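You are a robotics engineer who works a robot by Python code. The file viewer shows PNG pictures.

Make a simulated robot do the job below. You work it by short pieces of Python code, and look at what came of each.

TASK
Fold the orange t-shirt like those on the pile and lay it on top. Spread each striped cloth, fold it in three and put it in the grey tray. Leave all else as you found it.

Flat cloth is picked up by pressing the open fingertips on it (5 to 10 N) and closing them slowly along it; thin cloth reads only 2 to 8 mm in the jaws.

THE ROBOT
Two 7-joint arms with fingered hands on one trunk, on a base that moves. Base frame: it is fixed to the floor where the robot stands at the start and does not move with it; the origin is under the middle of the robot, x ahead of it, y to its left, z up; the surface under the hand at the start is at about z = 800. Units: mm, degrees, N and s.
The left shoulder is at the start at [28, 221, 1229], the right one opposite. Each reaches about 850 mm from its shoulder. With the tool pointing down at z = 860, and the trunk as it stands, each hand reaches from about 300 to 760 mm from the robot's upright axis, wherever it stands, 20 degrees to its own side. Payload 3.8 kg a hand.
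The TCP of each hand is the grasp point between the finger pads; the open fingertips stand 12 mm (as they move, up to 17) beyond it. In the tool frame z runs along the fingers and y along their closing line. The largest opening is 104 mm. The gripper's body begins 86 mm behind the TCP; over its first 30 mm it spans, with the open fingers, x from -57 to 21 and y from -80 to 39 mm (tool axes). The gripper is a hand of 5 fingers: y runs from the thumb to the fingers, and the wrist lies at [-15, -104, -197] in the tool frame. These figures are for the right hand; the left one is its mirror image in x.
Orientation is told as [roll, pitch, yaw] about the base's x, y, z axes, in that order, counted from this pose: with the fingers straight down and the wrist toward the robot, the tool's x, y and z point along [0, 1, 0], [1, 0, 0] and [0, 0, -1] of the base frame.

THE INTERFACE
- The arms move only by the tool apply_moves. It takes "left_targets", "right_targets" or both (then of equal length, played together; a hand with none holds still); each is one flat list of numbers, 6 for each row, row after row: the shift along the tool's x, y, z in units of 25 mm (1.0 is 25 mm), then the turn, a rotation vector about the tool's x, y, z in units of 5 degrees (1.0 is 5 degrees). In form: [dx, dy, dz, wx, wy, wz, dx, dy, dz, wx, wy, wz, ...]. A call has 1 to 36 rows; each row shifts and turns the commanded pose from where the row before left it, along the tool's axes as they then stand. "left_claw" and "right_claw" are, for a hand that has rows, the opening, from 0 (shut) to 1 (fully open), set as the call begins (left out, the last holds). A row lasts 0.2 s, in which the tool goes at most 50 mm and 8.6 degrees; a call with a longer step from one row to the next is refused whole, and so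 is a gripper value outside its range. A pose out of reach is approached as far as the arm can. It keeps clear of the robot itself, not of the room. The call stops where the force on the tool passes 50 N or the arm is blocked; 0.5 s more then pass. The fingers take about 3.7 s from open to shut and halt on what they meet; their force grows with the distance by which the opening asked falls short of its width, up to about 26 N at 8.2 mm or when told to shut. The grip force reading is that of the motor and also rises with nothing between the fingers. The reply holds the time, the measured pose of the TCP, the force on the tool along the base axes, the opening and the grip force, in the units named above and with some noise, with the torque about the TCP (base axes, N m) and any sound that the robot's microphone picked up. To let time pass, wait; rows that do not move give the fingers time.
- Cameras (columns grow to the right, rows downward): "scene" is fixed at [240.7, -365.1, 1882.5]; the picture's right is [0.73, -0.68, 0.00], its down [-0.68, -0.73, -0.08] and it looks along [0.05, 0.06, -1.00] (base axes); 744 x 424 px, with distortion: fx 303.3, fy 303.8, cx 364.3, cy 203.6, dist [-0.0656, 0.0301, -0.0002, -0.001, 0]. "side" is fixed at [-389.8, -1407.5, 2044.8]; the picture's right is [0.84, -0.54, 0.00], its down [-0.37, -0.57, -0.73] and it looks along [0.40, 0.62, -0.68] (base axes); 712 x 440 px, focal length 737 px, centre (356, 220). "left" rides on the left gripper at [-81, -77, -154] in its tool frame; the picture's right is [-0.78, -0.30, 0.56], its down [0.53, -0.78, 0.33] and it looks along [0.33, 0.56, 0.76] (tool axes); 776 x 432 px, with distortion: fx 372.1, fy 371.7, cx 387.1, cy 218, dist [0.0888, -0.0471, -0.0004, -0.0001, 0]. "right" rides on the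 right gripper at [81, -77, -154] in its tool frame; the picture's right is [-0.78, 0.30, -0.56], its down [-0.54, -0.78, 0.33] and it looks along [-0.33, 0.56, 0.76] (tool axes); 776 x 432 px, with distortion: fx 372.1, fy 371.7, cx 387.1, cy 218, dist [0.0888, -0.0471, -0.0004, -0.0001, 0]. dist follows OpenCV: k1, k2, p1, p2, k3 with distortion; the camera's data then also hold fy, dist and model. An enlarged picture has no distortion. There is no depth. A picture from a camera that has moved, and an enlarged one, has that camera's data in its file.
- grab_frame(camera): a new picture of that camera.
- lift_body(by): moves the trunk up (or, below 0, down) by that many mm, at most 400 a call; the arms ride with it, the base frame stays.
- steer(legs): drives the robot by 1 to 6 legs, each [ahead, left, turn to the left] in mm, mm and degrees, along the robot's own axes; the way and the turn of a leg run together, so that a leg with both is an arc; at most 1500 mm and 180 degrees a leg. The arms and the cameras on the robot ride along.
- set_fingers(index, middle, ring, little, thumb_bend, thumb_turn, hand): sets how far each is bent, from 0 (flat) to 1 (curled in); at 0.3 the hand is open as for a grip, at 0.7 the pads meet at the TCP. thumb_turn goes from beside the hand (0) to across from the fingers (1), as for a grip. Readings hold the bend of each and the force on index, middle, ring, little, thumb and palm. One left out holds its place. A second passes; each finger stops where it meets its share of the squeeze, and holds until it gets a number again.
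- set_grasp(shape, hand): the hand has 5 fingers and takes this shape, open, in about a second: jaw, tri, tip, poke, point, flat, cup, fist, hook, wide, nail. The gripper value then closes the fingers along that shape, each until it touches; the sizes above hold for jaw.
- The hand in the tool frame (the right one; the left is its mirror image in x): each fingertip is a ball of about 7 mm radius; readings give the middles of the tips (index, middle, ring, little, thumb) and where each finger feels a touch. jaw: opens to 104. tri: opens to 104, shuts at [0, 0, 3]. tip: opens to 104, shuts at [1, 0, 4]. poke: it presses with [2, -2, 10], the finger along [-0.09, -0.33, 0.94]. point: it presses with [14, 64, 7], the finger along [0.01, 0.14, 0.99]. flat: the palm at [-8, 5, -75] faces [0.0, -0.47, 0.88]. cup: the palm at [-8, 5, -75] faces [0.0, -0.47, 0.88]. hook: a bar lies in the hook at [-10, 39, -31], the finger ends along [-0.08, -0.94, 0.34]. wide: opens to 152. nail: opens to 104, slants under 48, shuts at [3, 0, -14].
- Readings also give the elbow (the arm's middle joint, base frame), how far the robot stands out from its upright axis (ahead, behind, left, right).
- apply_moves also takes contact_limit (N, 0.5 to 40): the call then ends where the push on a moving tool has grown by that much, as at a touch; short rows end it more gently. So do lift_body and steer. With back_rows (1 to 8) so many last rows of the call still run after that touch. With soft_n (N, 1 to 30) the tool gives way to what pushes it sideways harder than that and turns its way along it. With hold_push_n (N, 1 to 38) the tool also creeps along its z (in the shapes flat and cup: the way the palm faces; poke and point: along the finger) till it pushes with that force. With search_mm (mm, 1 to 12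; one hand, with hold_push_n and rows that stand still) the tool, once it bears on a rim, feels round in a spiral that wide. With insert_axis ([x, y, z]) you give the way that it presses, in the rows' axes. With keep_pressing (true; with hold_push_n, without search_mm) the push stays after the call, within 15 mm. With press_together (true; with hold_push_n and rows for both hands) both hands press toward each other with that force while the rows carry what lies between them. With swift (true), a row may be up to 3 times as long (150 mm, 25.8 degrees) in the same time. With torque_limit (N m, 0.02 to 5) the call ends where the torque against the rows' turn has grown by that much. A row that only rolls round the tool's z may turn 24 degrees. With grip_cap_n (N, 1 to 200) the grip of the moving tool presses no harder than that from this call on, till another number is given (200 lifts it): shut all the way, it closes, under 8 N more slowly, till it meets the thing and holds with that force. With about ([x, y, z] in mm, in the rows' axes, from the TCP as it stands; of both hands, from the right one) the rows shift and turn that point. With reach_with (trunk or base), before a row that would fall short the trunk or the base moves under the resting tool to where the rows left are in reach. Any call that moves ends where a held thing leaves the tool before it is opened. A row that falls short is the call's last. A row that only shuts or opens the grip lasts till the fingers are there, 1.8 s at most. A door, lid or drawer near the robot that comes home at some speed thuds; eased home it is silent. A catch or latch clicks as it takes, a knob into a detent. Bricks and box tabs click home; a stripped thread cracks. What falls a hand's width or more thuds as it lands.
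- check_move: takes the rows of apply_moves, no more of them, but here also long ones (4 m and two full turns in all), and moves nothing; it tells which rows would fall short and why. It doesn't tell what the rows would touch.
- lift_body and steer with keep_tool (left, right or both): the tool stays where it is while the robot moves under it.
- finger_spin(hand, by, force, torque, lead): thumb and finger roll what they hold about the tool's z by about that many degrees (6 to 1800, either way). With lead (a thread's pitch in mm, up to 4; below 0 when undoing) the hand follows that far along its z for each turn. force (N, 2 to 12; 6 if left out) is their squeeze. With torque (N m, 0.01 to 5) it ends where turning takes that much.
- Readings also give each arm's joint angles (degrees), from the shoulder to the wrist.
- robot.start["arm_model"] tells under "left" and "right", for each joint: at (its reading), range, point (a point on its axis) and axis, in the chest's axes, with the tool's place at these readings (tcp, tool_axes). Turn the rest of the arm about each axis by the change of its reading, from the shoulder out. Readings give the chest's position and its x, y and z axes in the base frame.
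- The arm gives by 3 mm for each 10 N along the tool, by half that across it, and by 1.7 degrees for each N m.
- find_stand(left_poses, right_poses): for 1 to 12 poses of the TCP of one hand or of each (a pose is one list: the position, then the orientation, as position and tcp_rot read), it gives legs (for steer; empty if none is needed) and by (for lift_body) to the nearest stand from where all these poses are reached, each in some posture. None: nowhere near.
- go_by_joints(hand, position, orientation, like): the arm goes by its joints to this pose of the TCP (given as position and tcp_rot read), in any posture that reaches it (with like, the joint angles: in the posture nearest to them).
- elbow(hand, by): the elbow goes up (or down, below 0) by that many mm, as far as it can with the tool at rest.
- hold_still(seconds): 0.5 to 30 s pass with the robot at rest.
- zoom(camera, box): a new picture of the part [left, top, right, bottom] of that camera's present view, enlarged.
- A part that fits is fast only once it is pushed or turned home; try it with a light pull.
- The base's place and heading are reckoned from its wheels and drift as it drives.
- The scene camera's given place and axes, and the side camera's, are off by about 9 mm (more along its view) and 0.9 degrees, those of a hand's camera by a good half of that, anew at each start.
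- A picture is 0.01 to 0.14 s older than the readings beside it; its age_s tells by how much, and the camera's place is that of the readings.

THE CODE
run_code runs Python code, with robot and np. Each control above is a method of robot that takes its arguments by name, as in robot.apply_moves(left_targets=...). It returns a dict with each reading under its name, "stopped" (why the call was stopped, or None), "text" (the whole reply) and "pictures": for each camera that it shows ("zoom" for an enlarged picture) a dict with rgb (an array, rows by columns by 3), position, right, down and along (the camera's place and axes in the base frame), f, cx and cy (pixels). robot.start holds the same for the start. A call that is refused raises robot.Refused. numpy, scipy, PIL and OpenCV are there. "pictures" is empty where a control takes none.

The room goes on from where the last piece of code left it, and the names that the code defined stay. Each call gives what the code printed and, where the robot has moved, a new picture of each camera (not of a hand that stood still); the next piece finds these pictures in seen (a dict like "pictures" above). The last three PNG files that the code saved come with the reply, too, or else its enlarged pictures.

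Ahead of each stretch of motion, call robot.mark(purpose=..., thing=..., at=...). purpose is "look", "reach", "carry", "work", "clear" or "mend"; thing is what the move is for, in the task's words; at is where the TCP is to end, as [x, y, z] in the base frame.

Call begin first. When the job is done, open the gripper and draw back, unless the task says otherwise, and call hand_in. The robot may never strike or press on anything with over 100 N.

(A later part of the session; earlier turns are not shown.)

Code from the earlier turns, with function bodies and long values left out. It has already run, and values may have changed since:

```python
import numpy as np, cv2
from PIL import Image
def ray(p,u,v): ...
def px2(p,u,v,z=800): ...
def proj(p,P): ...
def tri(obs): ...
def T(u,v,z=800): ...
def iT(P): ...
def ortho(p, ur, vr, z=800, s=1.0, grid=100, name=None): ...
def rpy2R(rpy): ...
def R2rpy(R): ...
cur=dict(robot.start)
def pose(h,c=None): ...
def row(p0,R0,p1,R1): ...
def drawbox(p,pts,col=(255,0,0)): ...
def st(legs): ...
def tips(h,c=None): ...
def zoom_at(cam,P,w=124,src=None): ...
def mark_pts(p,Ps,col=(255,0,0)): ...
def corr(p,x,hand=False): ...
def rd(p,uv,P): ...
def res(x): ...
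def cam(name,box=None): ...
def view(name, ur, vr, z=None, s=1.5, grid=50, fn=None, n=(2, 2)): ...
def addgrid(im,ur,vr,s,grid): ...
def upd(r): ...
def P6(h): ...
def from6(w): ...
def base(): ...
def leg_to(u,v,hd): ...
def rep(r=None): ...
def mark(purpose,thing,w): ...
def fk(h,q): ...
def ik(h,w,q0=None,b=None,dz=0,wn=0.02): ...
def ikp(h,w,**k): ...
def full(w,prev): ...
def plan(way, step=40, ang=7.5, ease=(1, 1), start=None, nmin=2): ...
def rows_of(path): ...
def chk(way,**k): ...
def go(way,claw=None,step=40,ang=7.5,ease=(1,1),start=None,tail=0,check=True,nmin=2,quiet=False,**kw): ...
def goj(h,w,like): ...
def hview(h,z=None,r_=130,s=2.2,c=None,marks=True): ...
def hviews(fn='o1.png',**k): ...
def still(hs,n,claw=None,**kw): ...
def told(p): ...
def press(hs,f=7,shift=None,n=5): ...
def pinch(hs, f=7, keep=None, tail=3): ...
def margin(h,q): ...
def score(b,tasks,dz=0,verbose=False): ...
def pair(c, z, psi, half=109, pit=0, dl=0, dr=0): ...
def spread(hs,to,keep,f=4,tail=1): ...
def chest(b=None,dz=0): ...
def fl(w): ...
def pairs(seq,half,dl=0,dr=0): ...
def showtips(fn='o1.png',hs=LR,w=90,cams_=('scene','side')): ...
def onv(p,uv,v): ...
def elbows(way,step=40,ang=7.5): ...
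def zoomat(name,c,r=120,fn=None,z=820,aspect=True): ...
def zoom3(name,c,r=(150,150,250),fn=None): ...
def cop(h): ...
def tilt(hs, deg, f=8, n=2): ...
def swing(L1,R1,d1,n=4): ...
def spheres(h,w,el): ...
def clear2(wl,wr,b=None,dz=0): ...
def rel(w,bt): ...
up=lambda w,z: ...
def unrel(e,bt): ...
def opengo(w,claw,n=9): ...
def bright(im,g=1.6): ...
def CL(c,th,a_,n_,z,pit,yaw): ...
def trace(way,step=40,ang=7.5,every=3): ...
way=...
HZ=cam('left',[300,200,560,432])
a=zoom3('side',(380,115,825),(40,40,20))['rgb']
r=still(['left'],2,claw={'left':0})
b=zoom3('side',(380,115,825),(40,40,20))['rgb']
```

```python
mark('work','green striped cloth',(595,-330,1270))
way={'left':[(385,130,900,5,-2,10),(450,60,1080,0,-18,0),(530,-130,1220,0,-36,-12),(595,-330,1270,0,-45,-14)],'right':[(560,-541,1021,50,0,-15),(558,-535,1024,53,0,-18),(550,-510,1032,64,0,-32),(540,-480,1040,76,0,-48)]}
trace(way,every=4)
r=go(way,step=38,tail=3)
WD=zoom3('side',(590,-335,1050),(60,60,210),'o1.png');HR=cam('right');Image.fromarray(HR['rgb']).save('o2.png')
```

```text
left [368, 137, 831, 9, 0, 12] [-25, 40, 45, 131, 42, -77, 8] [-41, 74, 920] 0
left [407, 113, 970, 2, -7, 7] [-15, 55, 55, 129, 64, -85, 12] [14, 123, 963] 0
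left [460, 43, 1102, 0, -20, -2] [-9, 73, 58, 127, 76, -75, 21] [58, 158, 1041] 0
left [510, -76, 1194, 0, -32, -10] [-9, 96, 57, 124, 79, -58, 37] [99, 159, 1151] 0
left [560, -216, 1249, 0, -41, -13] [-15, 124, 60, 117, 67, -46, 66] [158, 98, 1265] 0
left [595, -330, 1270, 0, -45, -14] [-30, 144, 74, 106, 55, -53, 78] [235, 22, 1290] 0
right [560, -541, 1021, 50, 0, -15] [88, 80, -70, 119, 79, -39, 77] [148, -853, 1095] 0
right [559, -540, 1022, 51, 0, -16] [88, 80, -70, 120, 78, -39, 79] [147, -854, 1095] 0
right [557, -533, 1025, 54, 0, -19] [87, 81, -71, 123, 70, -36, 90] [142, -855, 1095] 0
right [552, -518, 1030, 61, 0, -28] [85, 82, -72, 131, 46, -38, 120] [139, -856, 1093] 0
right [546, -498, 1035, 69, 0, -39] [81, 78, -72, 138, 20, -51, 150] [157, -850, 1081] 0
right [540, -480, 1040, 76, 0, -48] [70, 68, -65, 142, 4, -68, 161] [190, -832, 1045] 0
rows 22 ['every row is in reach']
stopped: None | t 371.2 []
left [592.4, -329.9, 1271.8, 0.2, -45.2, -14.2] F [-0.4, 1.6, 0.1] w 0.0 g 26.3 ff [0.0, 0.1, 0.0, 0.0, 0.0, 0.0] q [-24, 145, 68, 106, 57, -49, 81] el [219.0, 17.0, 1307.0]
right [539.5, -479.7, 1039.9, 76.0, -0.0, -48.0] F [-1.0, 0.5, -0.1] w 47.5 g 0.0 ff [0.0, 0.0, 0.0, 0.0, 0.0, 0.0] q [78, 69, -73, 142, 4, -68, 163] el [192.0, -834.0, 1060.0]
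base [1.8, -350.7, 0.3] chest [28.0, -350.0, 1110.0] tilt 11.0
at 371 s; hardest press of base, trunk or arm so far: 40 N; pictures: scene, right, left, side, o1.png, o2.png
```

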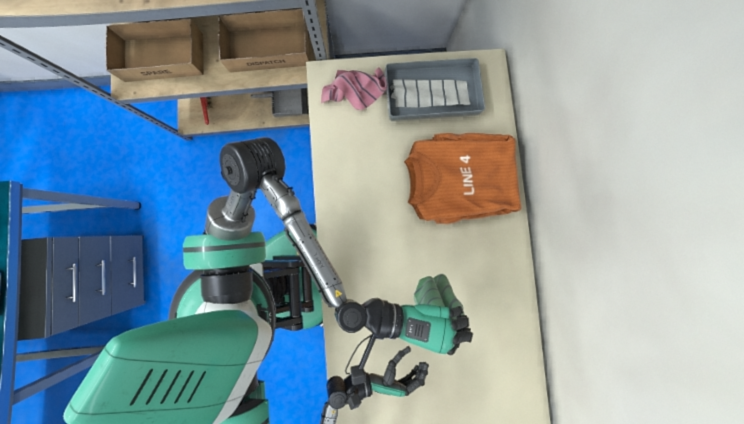

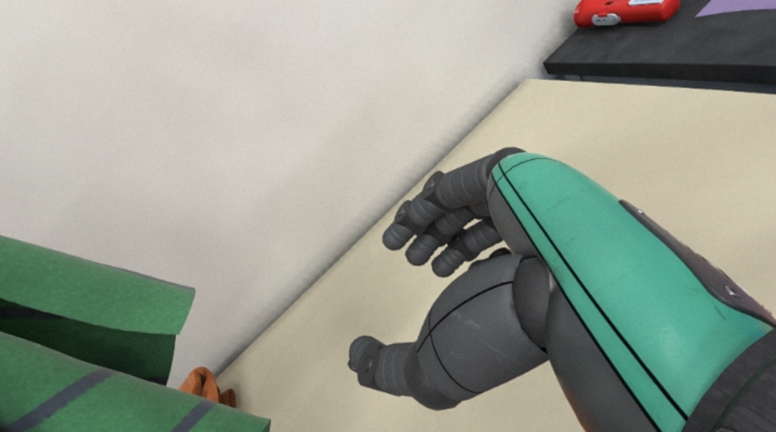

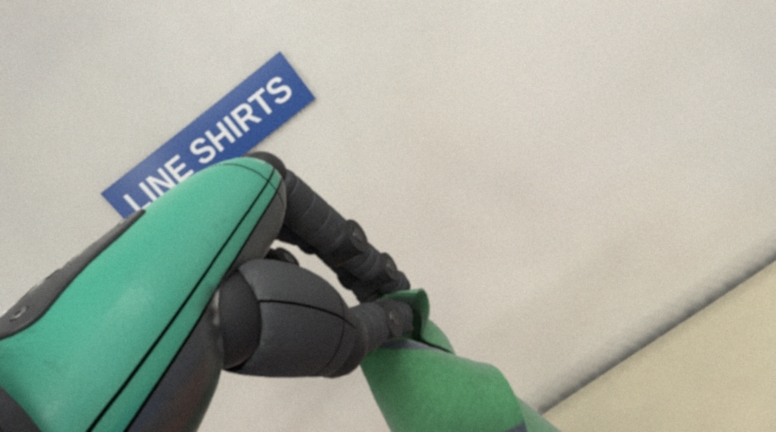

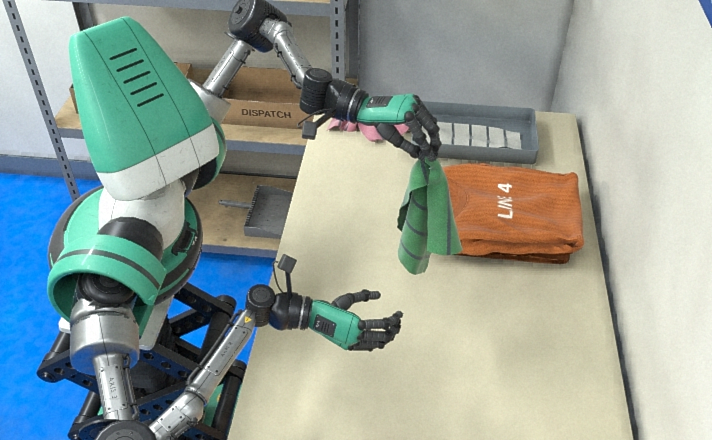

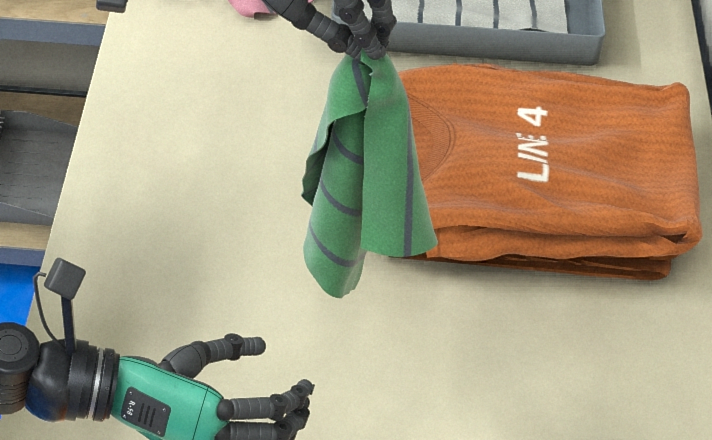

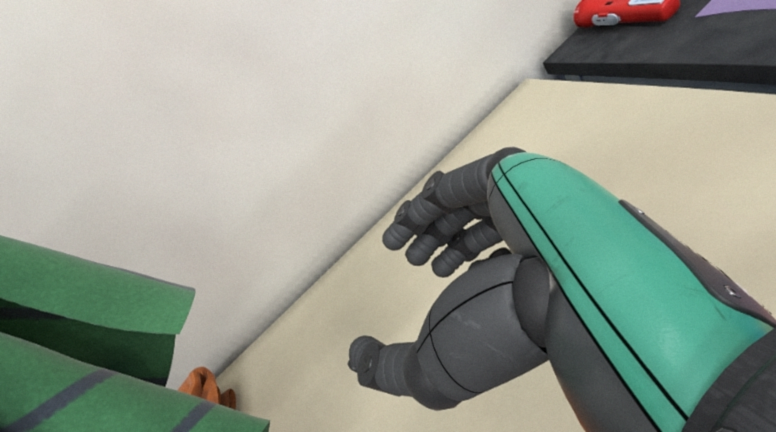

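```python
c=(525,-385);th=18
way={'left':[CL(c,th,180,125,1115,-25,-65),CL(c,th,60,125,980,-20,-80),CL(c,th,-115,125,818,-20,-86)]}
print(way);chk(way);trace(way,every=4)
qn=ikp('left',tuple(P6('left')))
q0=np.array(cur['left_joint angles']);Cp,CR=chest()
for t in np.linspace(0,1,7):
    a,B,el,_=fk('left',q0+(qn-q0)*t);print(iT(Cp+CR@a).round(),iT(Cp+CR@el).round())
```

```text
{'left': [(np.float64(657.5630486362593), np.float64(-210.49487647561529), 1115, 0, -25, -47), (np.float64(543.4362666808408), np.float64(-247.57691580060896), 980, 0, -20, -62), (np.float64(377.00137632918893), np.float64(-301.6548898162248), 818, 0, -20, -68)]}
rows 18 ['every row is in reach']
left [600, -321, 1265, 0, -44, -16] [-28, 142, 71, 105, 58, -48, 76] [228, 29, 1290] 0
left [653, -227, 1168, 0, -30, -38] [-41, 132, 68, 88, 117, -32, -3] [239, 72, 1227] 0
left [602, -229, 1034, 0, -21, -57] [-50, 127, 64, 94, 139, -36, -39] [242, 91, 1187] 0
left [491, -265, 925, 0, -20, -65] [-49, 119, 52, 118, 132, -21, -41] [212, 117, 1166] 0
left [387, -298, 827, 0, -20, -68] [-46, 127, 28, 133, 122, 6, -39] [236, 97, 1181] 0
left [377, -302, 818, 0, -20, -68] [-47, 129, 26, 134, 123, 10, -40] [243, 90, 1185] 0
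left [np.float64(592.4491908275185), np.float64(-329.916544428767), np.float64(1271.8), np.float64(0.1999999999999947), np.float64(-45.2), np.float64(-14.155525871328004)] err 0.0 q [84, 4, -25, 106, 12, -90, 24] el [353.0, -121.0, 1042.0]
[ 593. -330. 1271.] [ 219.   17. 1307.]
[ 595.  -42. 1359.] [ 132.  108. 1263.]
[ 541.  168. 1314.] [  87.  158. 1161.]
[ 543.  225. 1195.] [ 113.  155. 1047.]
[ 611.  122. 1122.] [198. 100. 975.]
[ 658.  -89. 1161.] [296.   1. 976.]
[ 592. -330. 1272.] [ 353. -121. 1042.]
at 375 s; hardest press of base, trunk or arm so far: 40 N; pictures: scene, side
```

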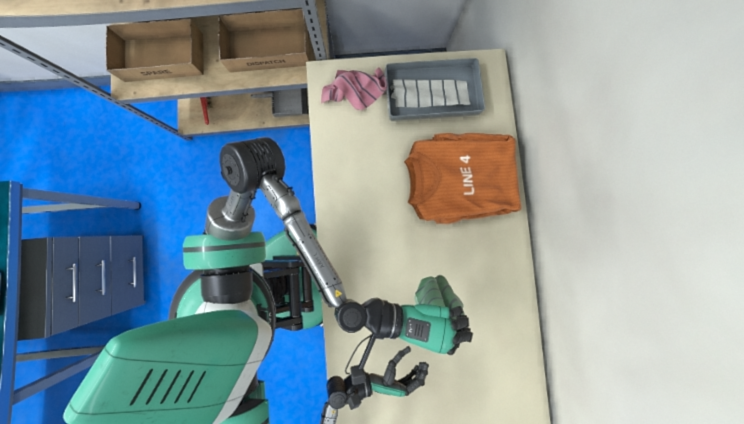

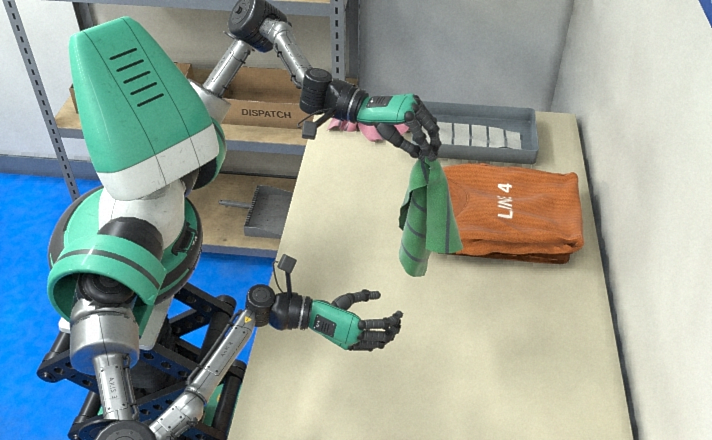

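```python
HZ=cam('right',[60,240,340,432]);Image.fromarray(bright(HZ['rgb'],1.3)).save('o1.png')
WZ=zoom3('side',(610,-345,1030),(55,55,70),'o2.png');SZ=zoom3('scene',(610,-330,1020),(70,70,40),'o3.png')
HR=cam('right')
ZP=showtips('o4.png',hs=['right'],w=70,cams_=('side',))
```

```text
side right [[492.0, 358.0], [462.0, 433.0], [425.0, 507.0], [364.0, 601.0], [257.0, 159.0]] px/mm 5.75
at 377 s; hardest press of base, trunk or arm so far: 40 N; pictures: o2.png, o3.png, o4.png
```

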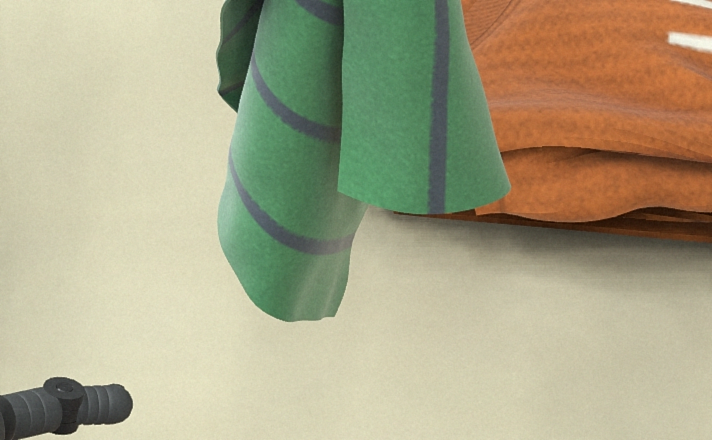

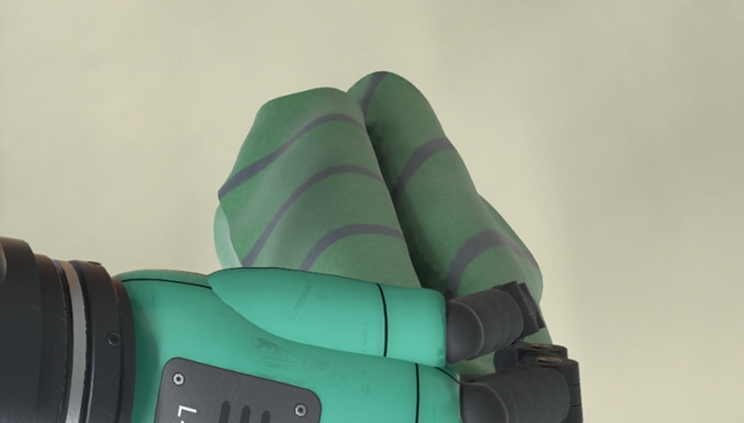

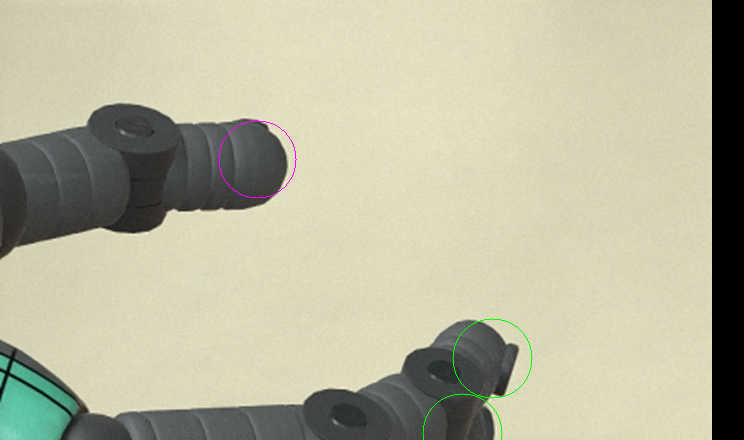

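```python
Image.fromarray(bright(HZ['rgb'],1.3)).save('o1.png')
pz=told(WZ)
X,e=tri([(pz,338,191),(HR,180,333)]);print('corner',iT(X).round(1),np.round(e,1))
X,e=tri([(pz,437,213),(HR,194,289)]);print('stripe',iT(X).round(1),np.round(e,1))
X,e=tri([(pz,511,190),(HR,175,337)]);print('turn?',iT(X).round(1),np.round(e,1))
for b in [(110,372),(215,404),(269,420)]:
    print(b,[np.round(iT(ray(HR,*b)[0]+t*ray(HR,*b)[1])).tolist() for t in (240,270,300)])
for q in [(232,160),(218,230),(300,245),(345,133)]: print(q,[np.round(onv(pz,q,v)).tolist() for v in (-340,-320,-300)])
```

```text
corner [ 599.8 -370.2 1079. ] [1.6 1.6]
stripe [ 639.3 -376.9 1079. ] [0.8 0.8]
turn? [ 670.2 -323.7 1049.2] [4.4 4.4]
(110, 372) [[568.0, -360.0, 1101.0], [590.0, -341.0, 1094.0], [612.0, -322.0, 1086.0]]
(215, 404) [[557.0, -374.0, 1053.0], [578.0, -357.0, 1040.0], [599.0, -339.0, 1026.0]]
(269, 420) [[548.0, -385.0, 1027.0], [568.0, -369.0, 1011.0], [587.0, -353.0, 995.0]]
(232, 160) [[556.0, -340.0, 1064.0], [555.0, -320.0, 1044.0], [554.0, -300.0, 1024.0]]
(218, 230) [[551.0, -340.0, 1022.0], [551.0, -320.0, 1001.0], [550.0, -300.0, 980.0]]
(300, 245) [[586.0, -340.0, 1017.0], [586.0, -320.0, 996.0], [586.0, -300.0, 975.0]]
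(345, 133) [[601.0, -340.0, 1084.0], [601.0, -320.0, 1065.0], [601.0, -300.0, 1046.0]]
at 377 s; hardest press of base, trunk or arm so far: 40 N; pictures: o1.png
```

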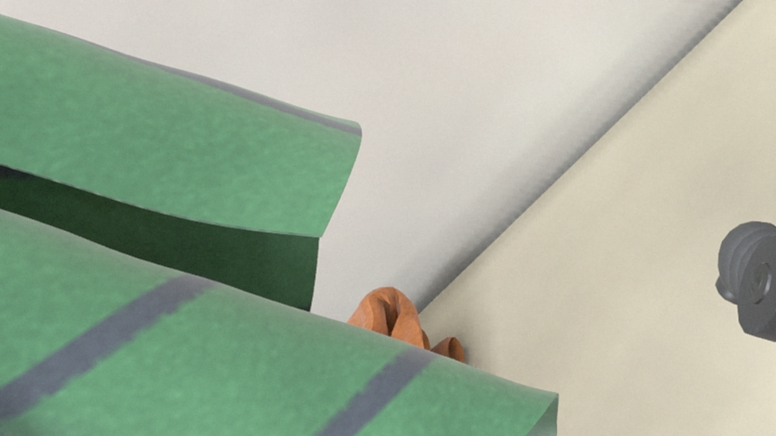

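```python
mark('reach','green striped cloth',(620,-377,1096))
way={'right':[(562,-420,1085,82,0,-58),(572,-402,1095,84,0,-63),(595,-388,1096,84,0,-65)]}
ok=chk({'right':way['right']+[(620,-377,1096,84,0,-65)]},step=25);trace(way,step=25)
if ok:
    r=go(way,step=25)
    HZ=cam('right',[220,150,520,400]);Image.fromarray(bright(HZ['rgb'],1.3)).save('o1.png')
    WZ=zoom3('side',(610,-370,1090),(50,50,60),'o2.png')
```

```text
rows 9 ['every row is in reach']
right [541, -474, 1045, 77, 0, -48] [75, 67, -70, 141, 4, -70, 162] [199, -828, 1051] 0
right [557, -431, 1078, 81, 0, -56] [69, 46, -61, 136, -4, -88, 155] [263, -762, 996] 0
right [588, -391, 1096, 84, 0, -65] [63, 23, -56, 122, -21, -96, 146] [298, -663, 947] 0
right [595, -388, 1096, 84, 0, -65] [61, 21, -54, 120, -24, -94, 144] [296, -651, 936] 0
rows 8 ['every row is in reach']
stopped: None | t 379.2 []
left [592.4, -329.8, 1271.7, 0.2, -45.2, -14.2] F [-0.4, 1.5, 0.1] w 0.0 g 26.3 ff [0.0, 0.1, 0.0, 0.0, 0.0, 0.0] q [-24, 145, 68, 106, 57, -49, 81] el [219.0, 17.0, 1307.0]
right [595.9, -388.1, 1095.7, 83.9, -0.2, -64.9] F [-1.0, 0.4, 0.1] w 47.5 g 0.1 ff [0.0, 0.0, 0.1, 0.1, 0.1, 0.0] q [70, 26, -62, 120, -17, -97, 152] el [311.0, -675.0, 975.0]
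base [1.7, -350.7, 0.3] chest [27.0, -350.0, 1111.0] tilt 11.0
at 379 s; hardest press of base, trunk or arm so far: 40 N; pictures: scene, right, side, o1.png, o2.png
```

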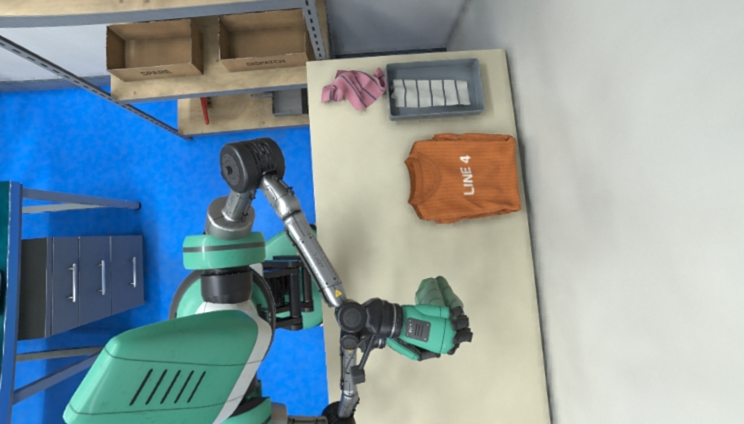

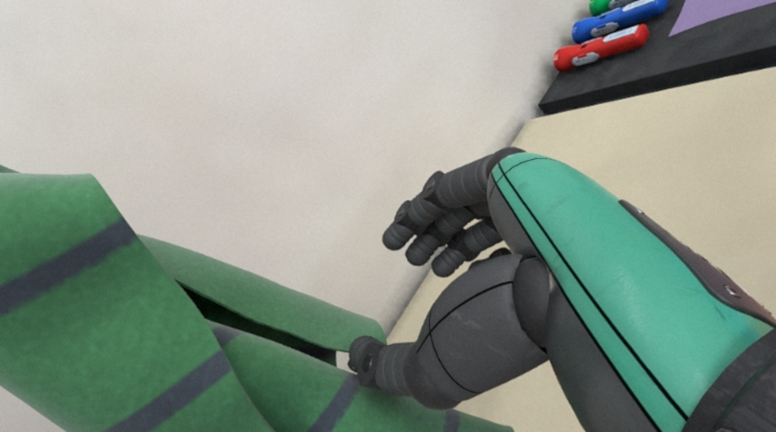

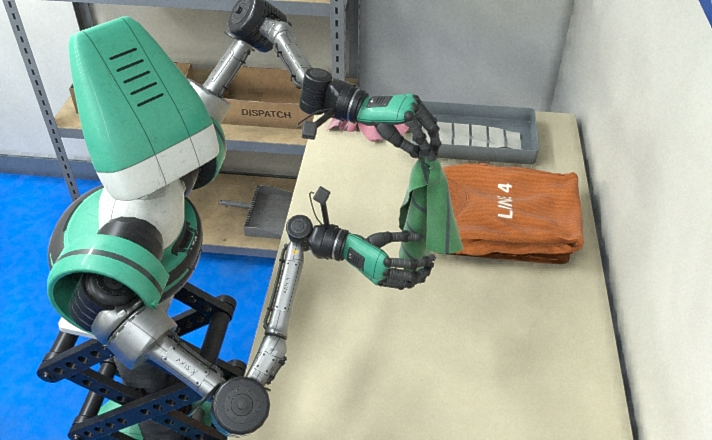

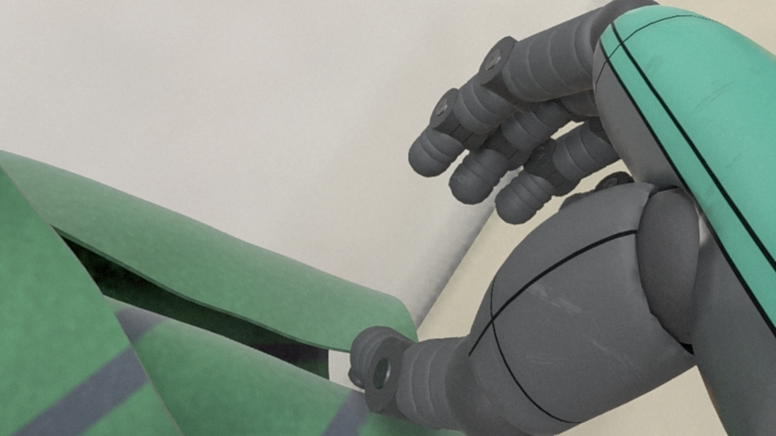

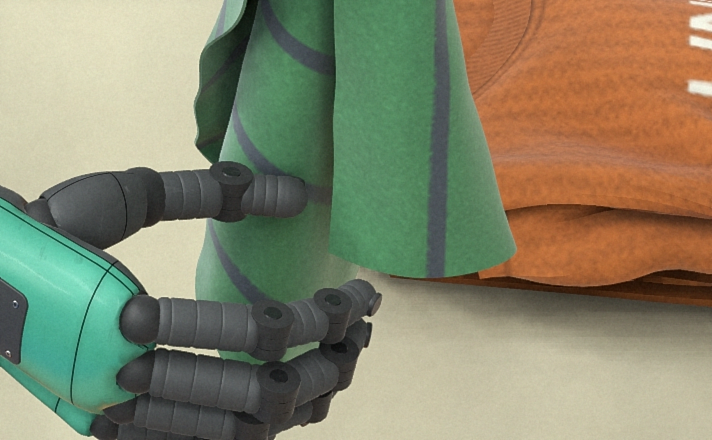

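```python
pz=told(WZ);u0=onv(pz,(331,230),-370)[0];print(u0)
for q in [(165,291),(260,325),(330,349),(348,352)]:
    o,d=ray(HZ,*q);o_=iT(o);d_=iT(o+d)-o_;t=(u0-o_[0])/d_[0];print(q,(o_+t*d_).round(1))
print('thumb',iT(tips('right')[4]).round(1),'corner',onv(pz,(330,254),-370).round(1))
for q in [(329,378),(250,350)]:
    print(q,[np.round(iT(ray(HZ,*q)[0]+t*ray(HZ,*q)[1])).tolist() for t in (185,200,215)])
```

```text
599.310394048816
(165, 291) [ 599.3 -345.  1147.4]
(260, 325) [ 599.3 -348.9 1121.2]
(330, 349) [ 599.3 -352.4 1099.6]
(348, 352) [ 599.3 -354.1 1094.2]
thumb [ 584.7 -358.4 1095.6] corner [ 599.7 -370.  1080.3]
(329, 378) [[588.0, -348.0, 1102.0], [600.0, -345.0, 1094.0], [613.0, -343.0, 1087.0]]
(250, 350) [[596.0, -343.0, 1121.0], [610.0, -340.0, 1115.0], [623.0, -337.0, 1109.0]]
at 379 s; hardest press of base, trunk or arm so far: 40 N; pictures: none, as the robot has not moved
```

```python
mark('reach','green striped cloth',(622,-356,1090))
r=go({'right':[(604,-381,1092,84,0,-46),(614,-367,1090,84,0,-39)]},step=15)
HZ=cam('right',[220,150,520,400]);Image.fromarray(bright(HZ['rgb'],1.3)).save('o1.png')
WZ=zoom3('side',(610,-370,1090),(50,50,60),'o2.png');print(iT(tips('right')[4]).round(1))
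```

```text
rows 6 ['every row is in reach']
stopped: None | t 381.0 []
left [592.6, -330.1, 1271.5, 0.2, -45.1, -14.2] F [-0.2, 1.3, 0.2] w 0.0 g 26.1 ff [0.0, 0.0, 0.0, 0.0, 0.1, 0.1] q [-24, 145, 68, 106, 57, -49, 81] el [219.0, 17.0, 1307.0]
right [613.8, -367.5, 1089.7, 84.2, 0.4, -39.2] F [-0.9, 0.5, -0.1] w 47.5 g 0.1 ff [0.1, 0.0, 0.0, 0.1, 0.0, 0.0] q [67, 39, -56, 121, 1, -62, 149] el [278.0, -736.0, 984.0]
base [1.8, -350.7, 0.3] chest [27.0, -350.0, 1111.0] tilt 11.0
[ 590.9 -345.6 1090. ]
at 381 s; hardest press of base, trunk or arm so far: 40 N; pictures: scene, right, side, o1.png, o2.png
```

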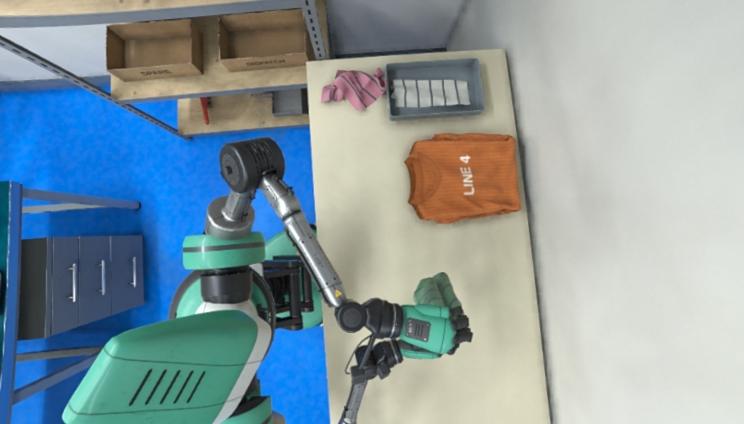

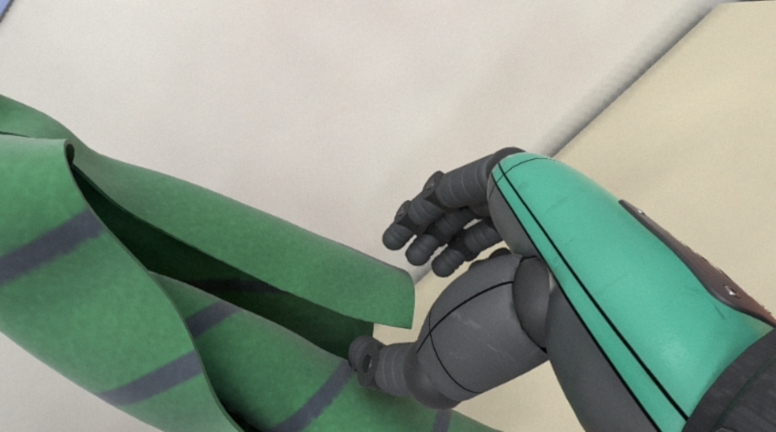

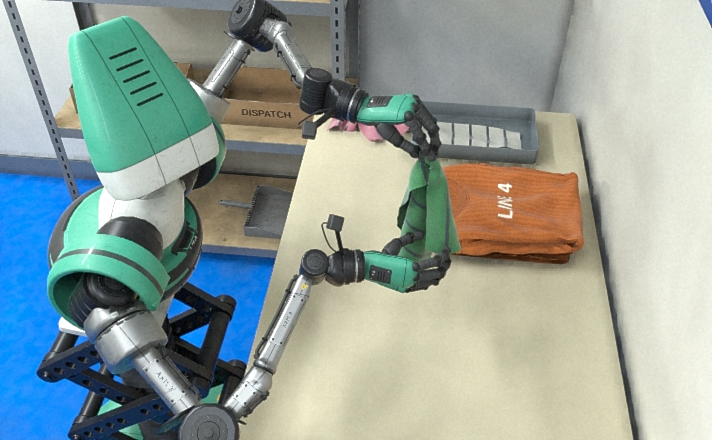

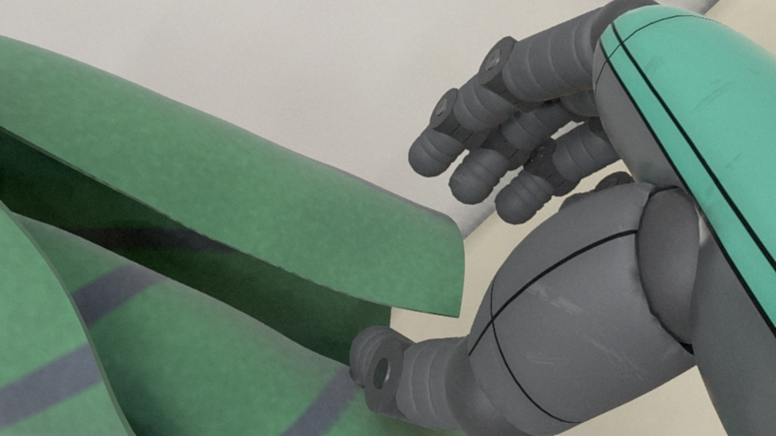

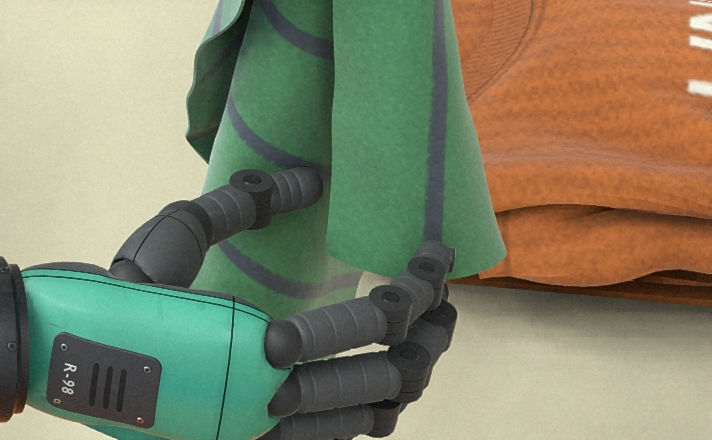

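```python
pz=told(WZ)
X,e=tri([(pz,327,254),(HZ,459,317)]);E=iT(X);print('corner',E.round(1),e)
X,e=tri([(pz,428,277),(HZ,462,228)]);print('stripe',iT(X).round(1),e)
tg=(E[0]+21,E[1]+6,E[2]+16,84,0,-50);print(np.round(tg))
if np.linalg.norm(np.array(tg[:3])-P6('right')[:3])<25:
    r=go({'right':[(tg[0]+3,tg[1]+2,tg[2],84,0,-48)]},step=12,quiet=True)
    print(iT(tips('right')[4]).round(1))
    r=go({'right':[tg]},claw={'right':0},nmin=9,ease=(0,0),check=False,tail=2)
    HZ=cam('right',[220,150,520,400]);Image.fromarray(bright(HZ['rgb'],1.3)).save('o1.png')
    WZ=zoom3('side',(610,-370,1090),(50,50,60),'o2.png')
```

```text
corner [ 598.6 -364.2 1073.6] [0.5055005422567462, 0.5055005422565991]
stripe [ 635.7 -371.8 1070.5] [2.603400202642658, 2.6034002026427947]
[ 620. -358. 1090.   84.    0.  -50.]
rows 3 ['every row is in reach']
[ 603.1 -331.5 1089.7]
stopped: None | t 384.8 []
left [592.5, -330.0, 1271.6, 0.2, -45.1, -14.2] F [-0.5, 1.3, 0.1] w 0.0 g 26.2 ff [0.0, 0.1, 0.0, 0.0, 0.0, 0.1] q [-24, 145, 68, 106, 57, -49, 81] el [219.0, 17.0, 1307.0]
right [619.8, -357.3, 1089.6, 83.9, 0.0, -50.0] F [-0.6, 0.1, -0.3] w 0.0 g 25.7 ff [0.0, 0.1, 0.0, 0.1, 0.0, 0.0] q [68, 30, -58, 118, -9, -77, 150] el [300.0, -692.0, 973.0]
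base [1.8, -350.7, 0.3] chest [27.0, -350.0, 1111.0] tilt 11.0
at 385 s; hardest press of base, trunk or arm so far: 40 N; pictures: scene, right, side, o1.png, o2.png
```

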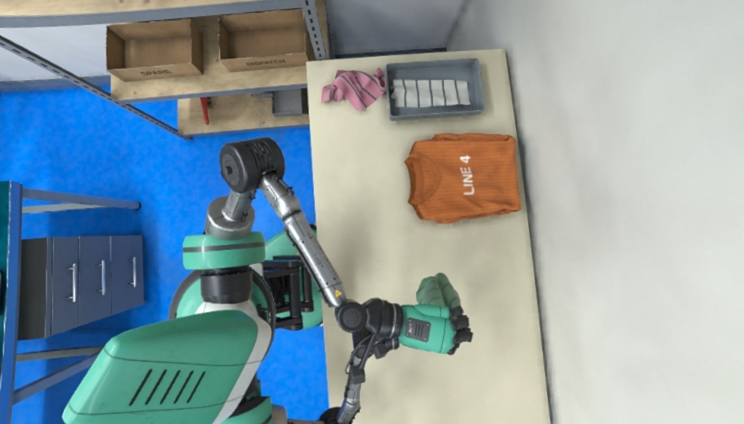

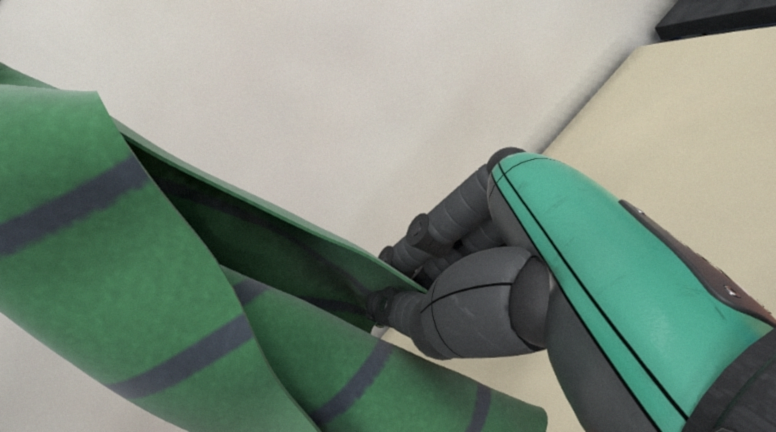

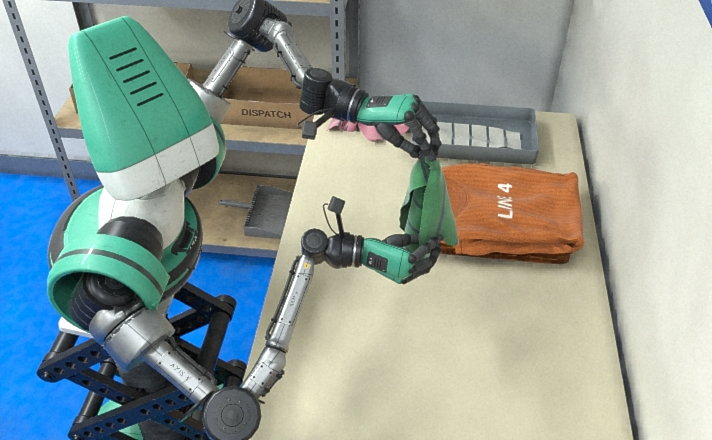

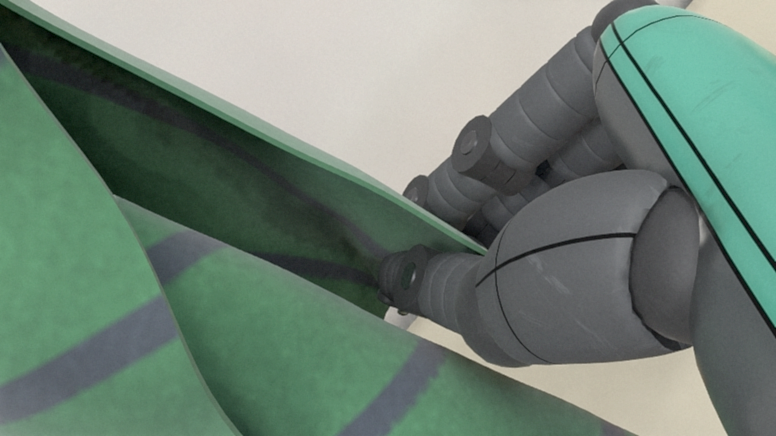

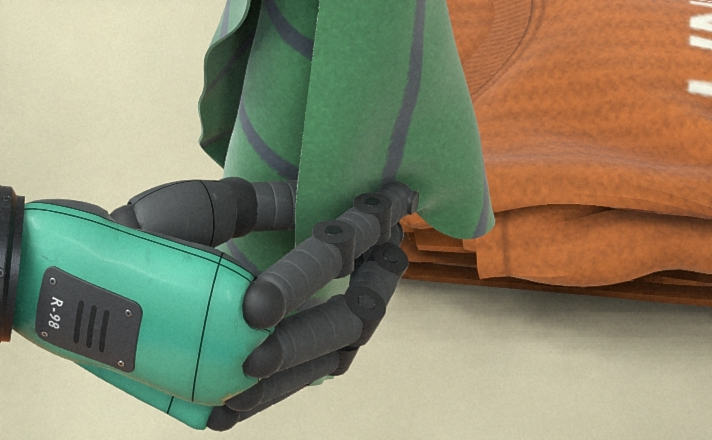

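```python
c=(525,-385);th=18
way=swing(CL(c,th,175,100,1115,-28,-68),CL(c,th,175,-90,1115,-45,5),190)
mark('work','green striped cloth',CL(c,th,175,5,1115,0,0))
print(clear2(way['left'][-1],way['right'][-1]));trace(way,step=30,ang=6,every=6)
r=go(way,step=30,ang=6,tail=2)
WZ=zoom3('side',(690,-330,980),(80,150,170),'o1.png');WS=zoom3('scene',(690,-330,980),(120,180,150),'o2.png')
```

```text
{'mL': 35, 'mR': 35, 'gap': 150, 'ij': (1, 1), 'eL': [326.0, -33.0, 1008.0], 'eR': [315.0, -623.0, 955.0]}
left [593, -328, 1270, 0, -45, -15] [-28, 143, 72, 106, 56, -51, 78] [228, 24, 1294] 0
left [609, -292, 1233, 0, -40, -25] [-36, 134, 75, 105, 67, -38, 56] [231, 64, 1250] 0
left [633, -258, 1179, 0, -34, -38] [-39, 130, 69, 97, 103, -27, 13] [233, 77, 1229] 0
left [661, -236, 1115, 0, -28, -50] [-50, 133, 70, 82, 139, -34, -33] [262, 65, 1203] 0
right [622, -359, 1089, 82, -1, -49] [66, 29, -56, 118, -8, -75, 146] [297, -692, 966] 0
right [654, -384, 1088, 58, -14, -28] [70, 34, -46, 109, 24, -62, 101] [296, -717, 992] 0
right [689, -406, 1097, 29, -29, -2] [77, 32, -44, 97, 38, -58, 55] [313, -708, 1020] 0
right [719, -417, 1115, 0, -45, 23] [78, 32, -45, 93, 34, -45, 30] [315, -707, 1021] 0
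rows 19 ['every row is in reach']
stopped: None | t 390.1 []
left [661.4, -235.8, 1114.8, -0.2, -28.1, -50.0] F [-0.2, -0.1, 0.0] w 0.0 g 25.7 ff [0.0, 0.0, 0.0, 0.1, 0.1, 0.0] q [-56, 132, 79, 81, 130, -38, -28] el [267.0, 68.0, 1183.0]
right [719.3, -416.6, 1115.3, -0.1, -44.8, 22.7] F [-0.3, 0.8, -0.2] w 0.0 g 26.0 ff [0.0, 0.0, 0.0, 0.0, 0.0, 0.0] q [98, 41, -73, 93, 36, -36, 51] el [307.0, -742.0, 1099.0]
base [1.8, -350.7, 0.3] chest [28.0, -350.0, 1110.0] tilt 11.0
at 390 s; hardest press of base, trunk or arm so far: 40 N; pictures: scene, right, left, side, o1.png, o2.png
```

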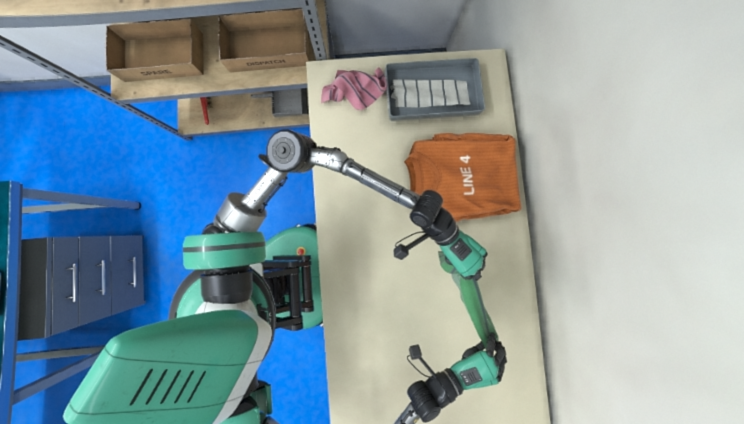

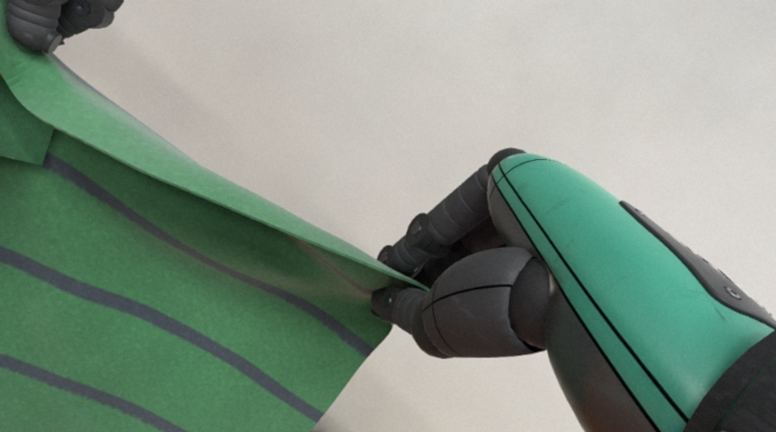

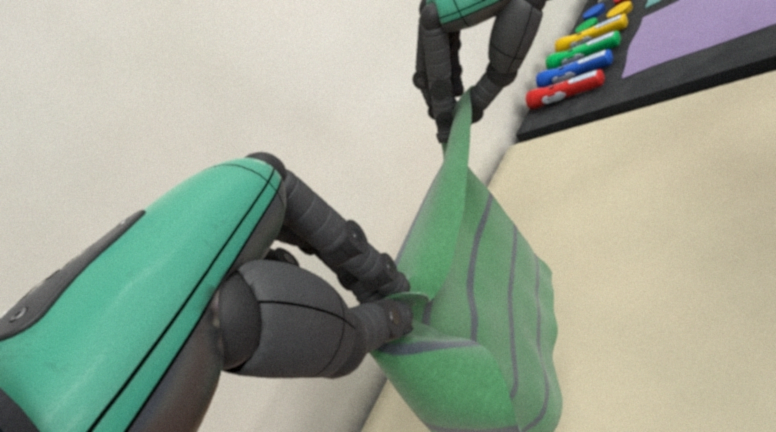

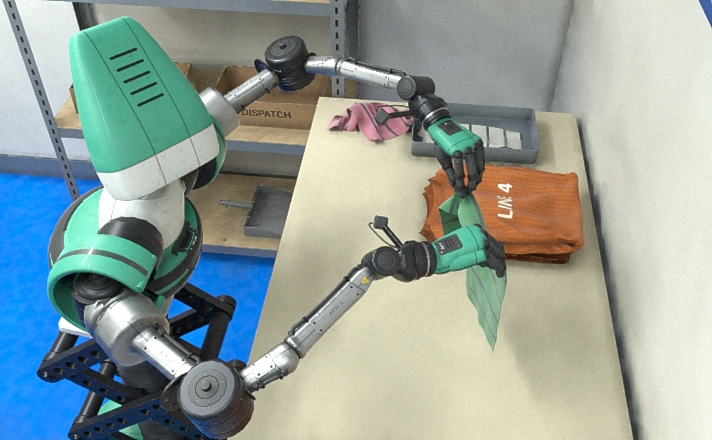

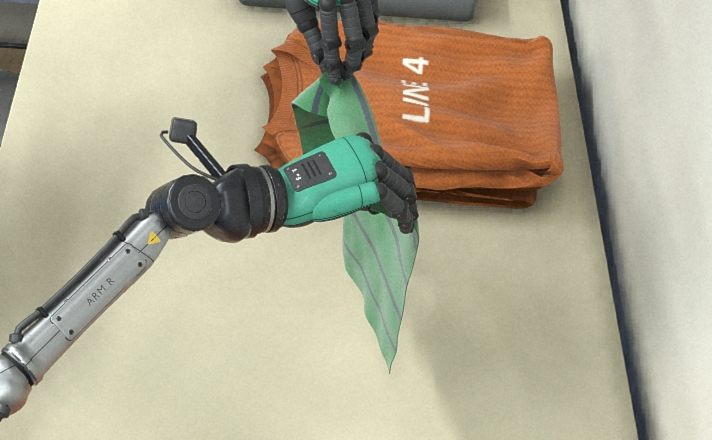

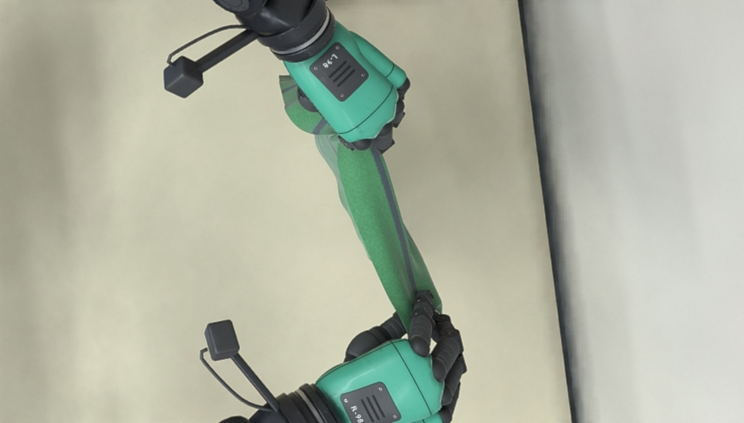

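```python
pz=told(WZ);HL=cam('left')
X,e=tri([(pz,390,372),(HL,551,271)]);Bz=iT(X);print(Bz,e)
z1=1115-(Bz[2]-800)+12;print(z1)
way={'left':[CL(c,th,165,103,z1,-42,-88)],'right':[CL(c,th,165,-92,z1+2,-45,5)]}
trace(way,step=25,ang=6,every=6)
if z1<1115 and z1>1000:
    r=go(way,step=25,ang=6,tail=2)
    WZ=zoom3('side',(680,-330,940),(80,150,150),'o1.png');WS=zoom3('scene',(680,-330,940),(120,180,150),'o2.png')
```

```text
[ 747.55717909 -427.57115955  872.91799437] [5.4460202945182825, 5.446020294518405]
1054.0820056315906
left [660, -236, 1110, 0, -29, -52] [-55, 132, 76, 81, 137, -36, -35] [266, 69, 1185] 0
left [650, -236, 1054, 0, -42, -70] [-66, 131, 79, 76, 164, -44, -72] [275, 73, 1146] 18
right [719, -417, 1110, 0, -45, 23] [98, 42, -74, 93, 35, -36, 52] [306, -743, 1097] 0
right [710, -422, 1056, 0, -45, 23] [92, 45, -76, 97, 24, -33, 61] [295, -755, 1076] 0
rows 6 ['left hand would fall short: row 5, 6 (row 5: joint 1, 5 at its end (1 is at the shoulder); short by 9.0 mm and 4.0 degrees; another posture of the arm reaches the last pose; with reach_with the robot looks for a place from which the rows are in reach)']
NOT MOVED
at 393 s; hardest press of base, trunk or arm so far: 40 N; pictures: scene, side, o1.png, o2.png
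```

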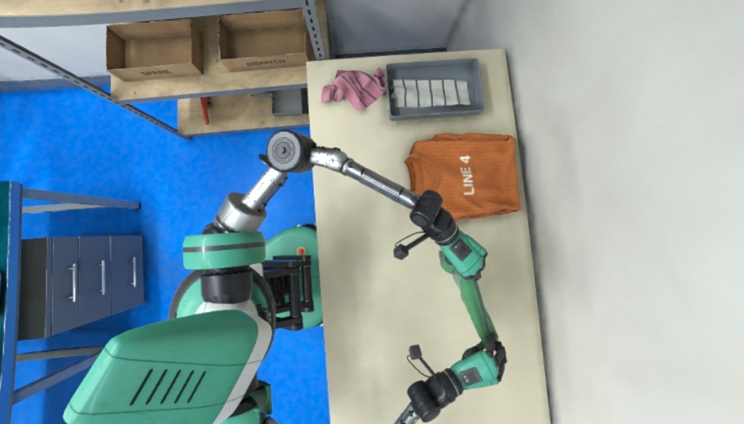

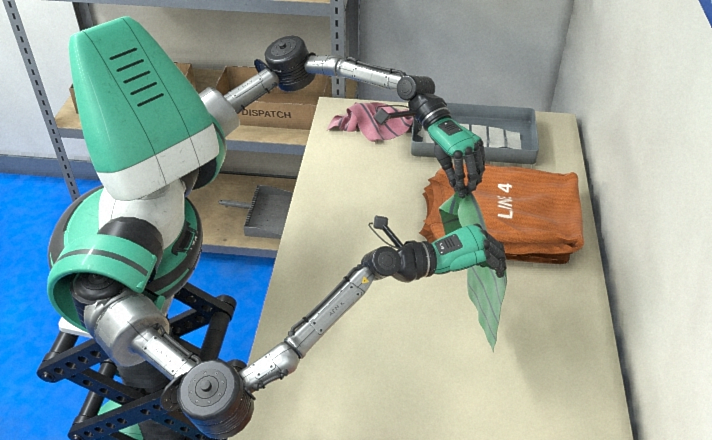

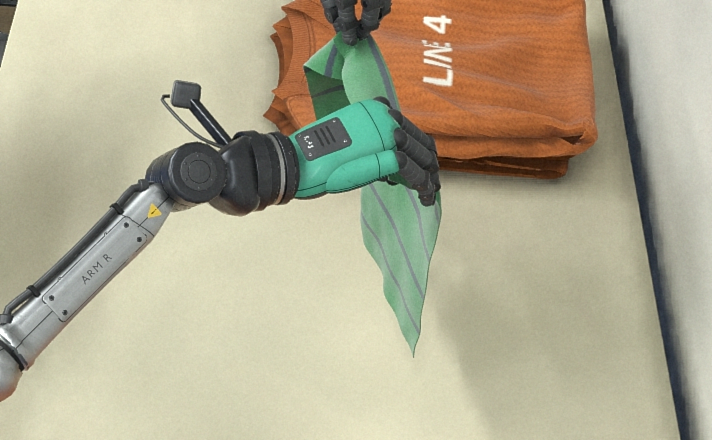

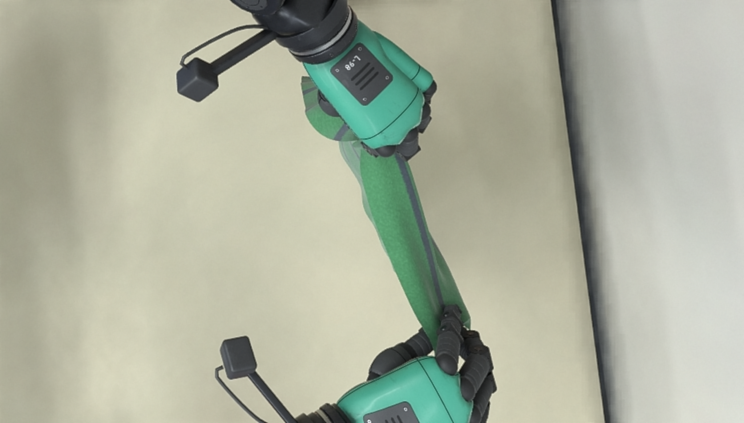

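```python
seq=[(162,1048,-25,-72,-43,5),(65,968,-20,-80,-38,7),(-28,888,-20,-86,-30,9),(-78,841,-20,-86,-26,10),(-102,816,-20,-86,-24,10)]
way={'left':[CL(c,th,a-6,101,z,pl,yl) for a,z,pl,yl,pr,yr in seq],'right':[CL(c,th,a,-92,z+(7 if z<850 else 2),pr,yr) for a,z,pl,yl,pr,yr in seq]}
mark('work','green striped cloth',CL(c,th,-104,5,820,0,0))
r=go(way,step=25,ang=6)
view('scene',(300,760),(-620,-140),z=806,s=1.8,fn='o2.png')
WZ=zoom3('side',(525,-385,820),(180,180,30),'o3.png')
```

```text
rows 19 ['every row is in reach']
stopped: None | t 397.2 []
left [391.5, -323.0, 815.9, 0.3, -20.2, -68.1] F [-0.8, -2.5, 0.2] w 0.0 g 25.6 ff [0.1, 0.1, 0.1, 0.0, 0.0, 0.1] q [-47, 139, 27, 131, 122, 16, -33] el [273.0, 53.0, 1202.0]
right [457.6, -503.6, 821.8, -0.1, -24.6, 28.2] F [0.4, 2.7, -0.2] w 0.0 g 26.1 ff [0.1, 0.0, 0.1, 0.0, 0.1, 0.1] q [58, 81, -79, 137, 2, -31, 73] el [126.0, -855.0, 1060.0]
base [1.8, -350.7, 0.3] chest [27.0, -350.0, 1112.0] tilt 10.9
at 397 s; hardest press of base, trunk or arm so far: 40 N; pictures: scene, right, left, side, o2.png, o3.png
```

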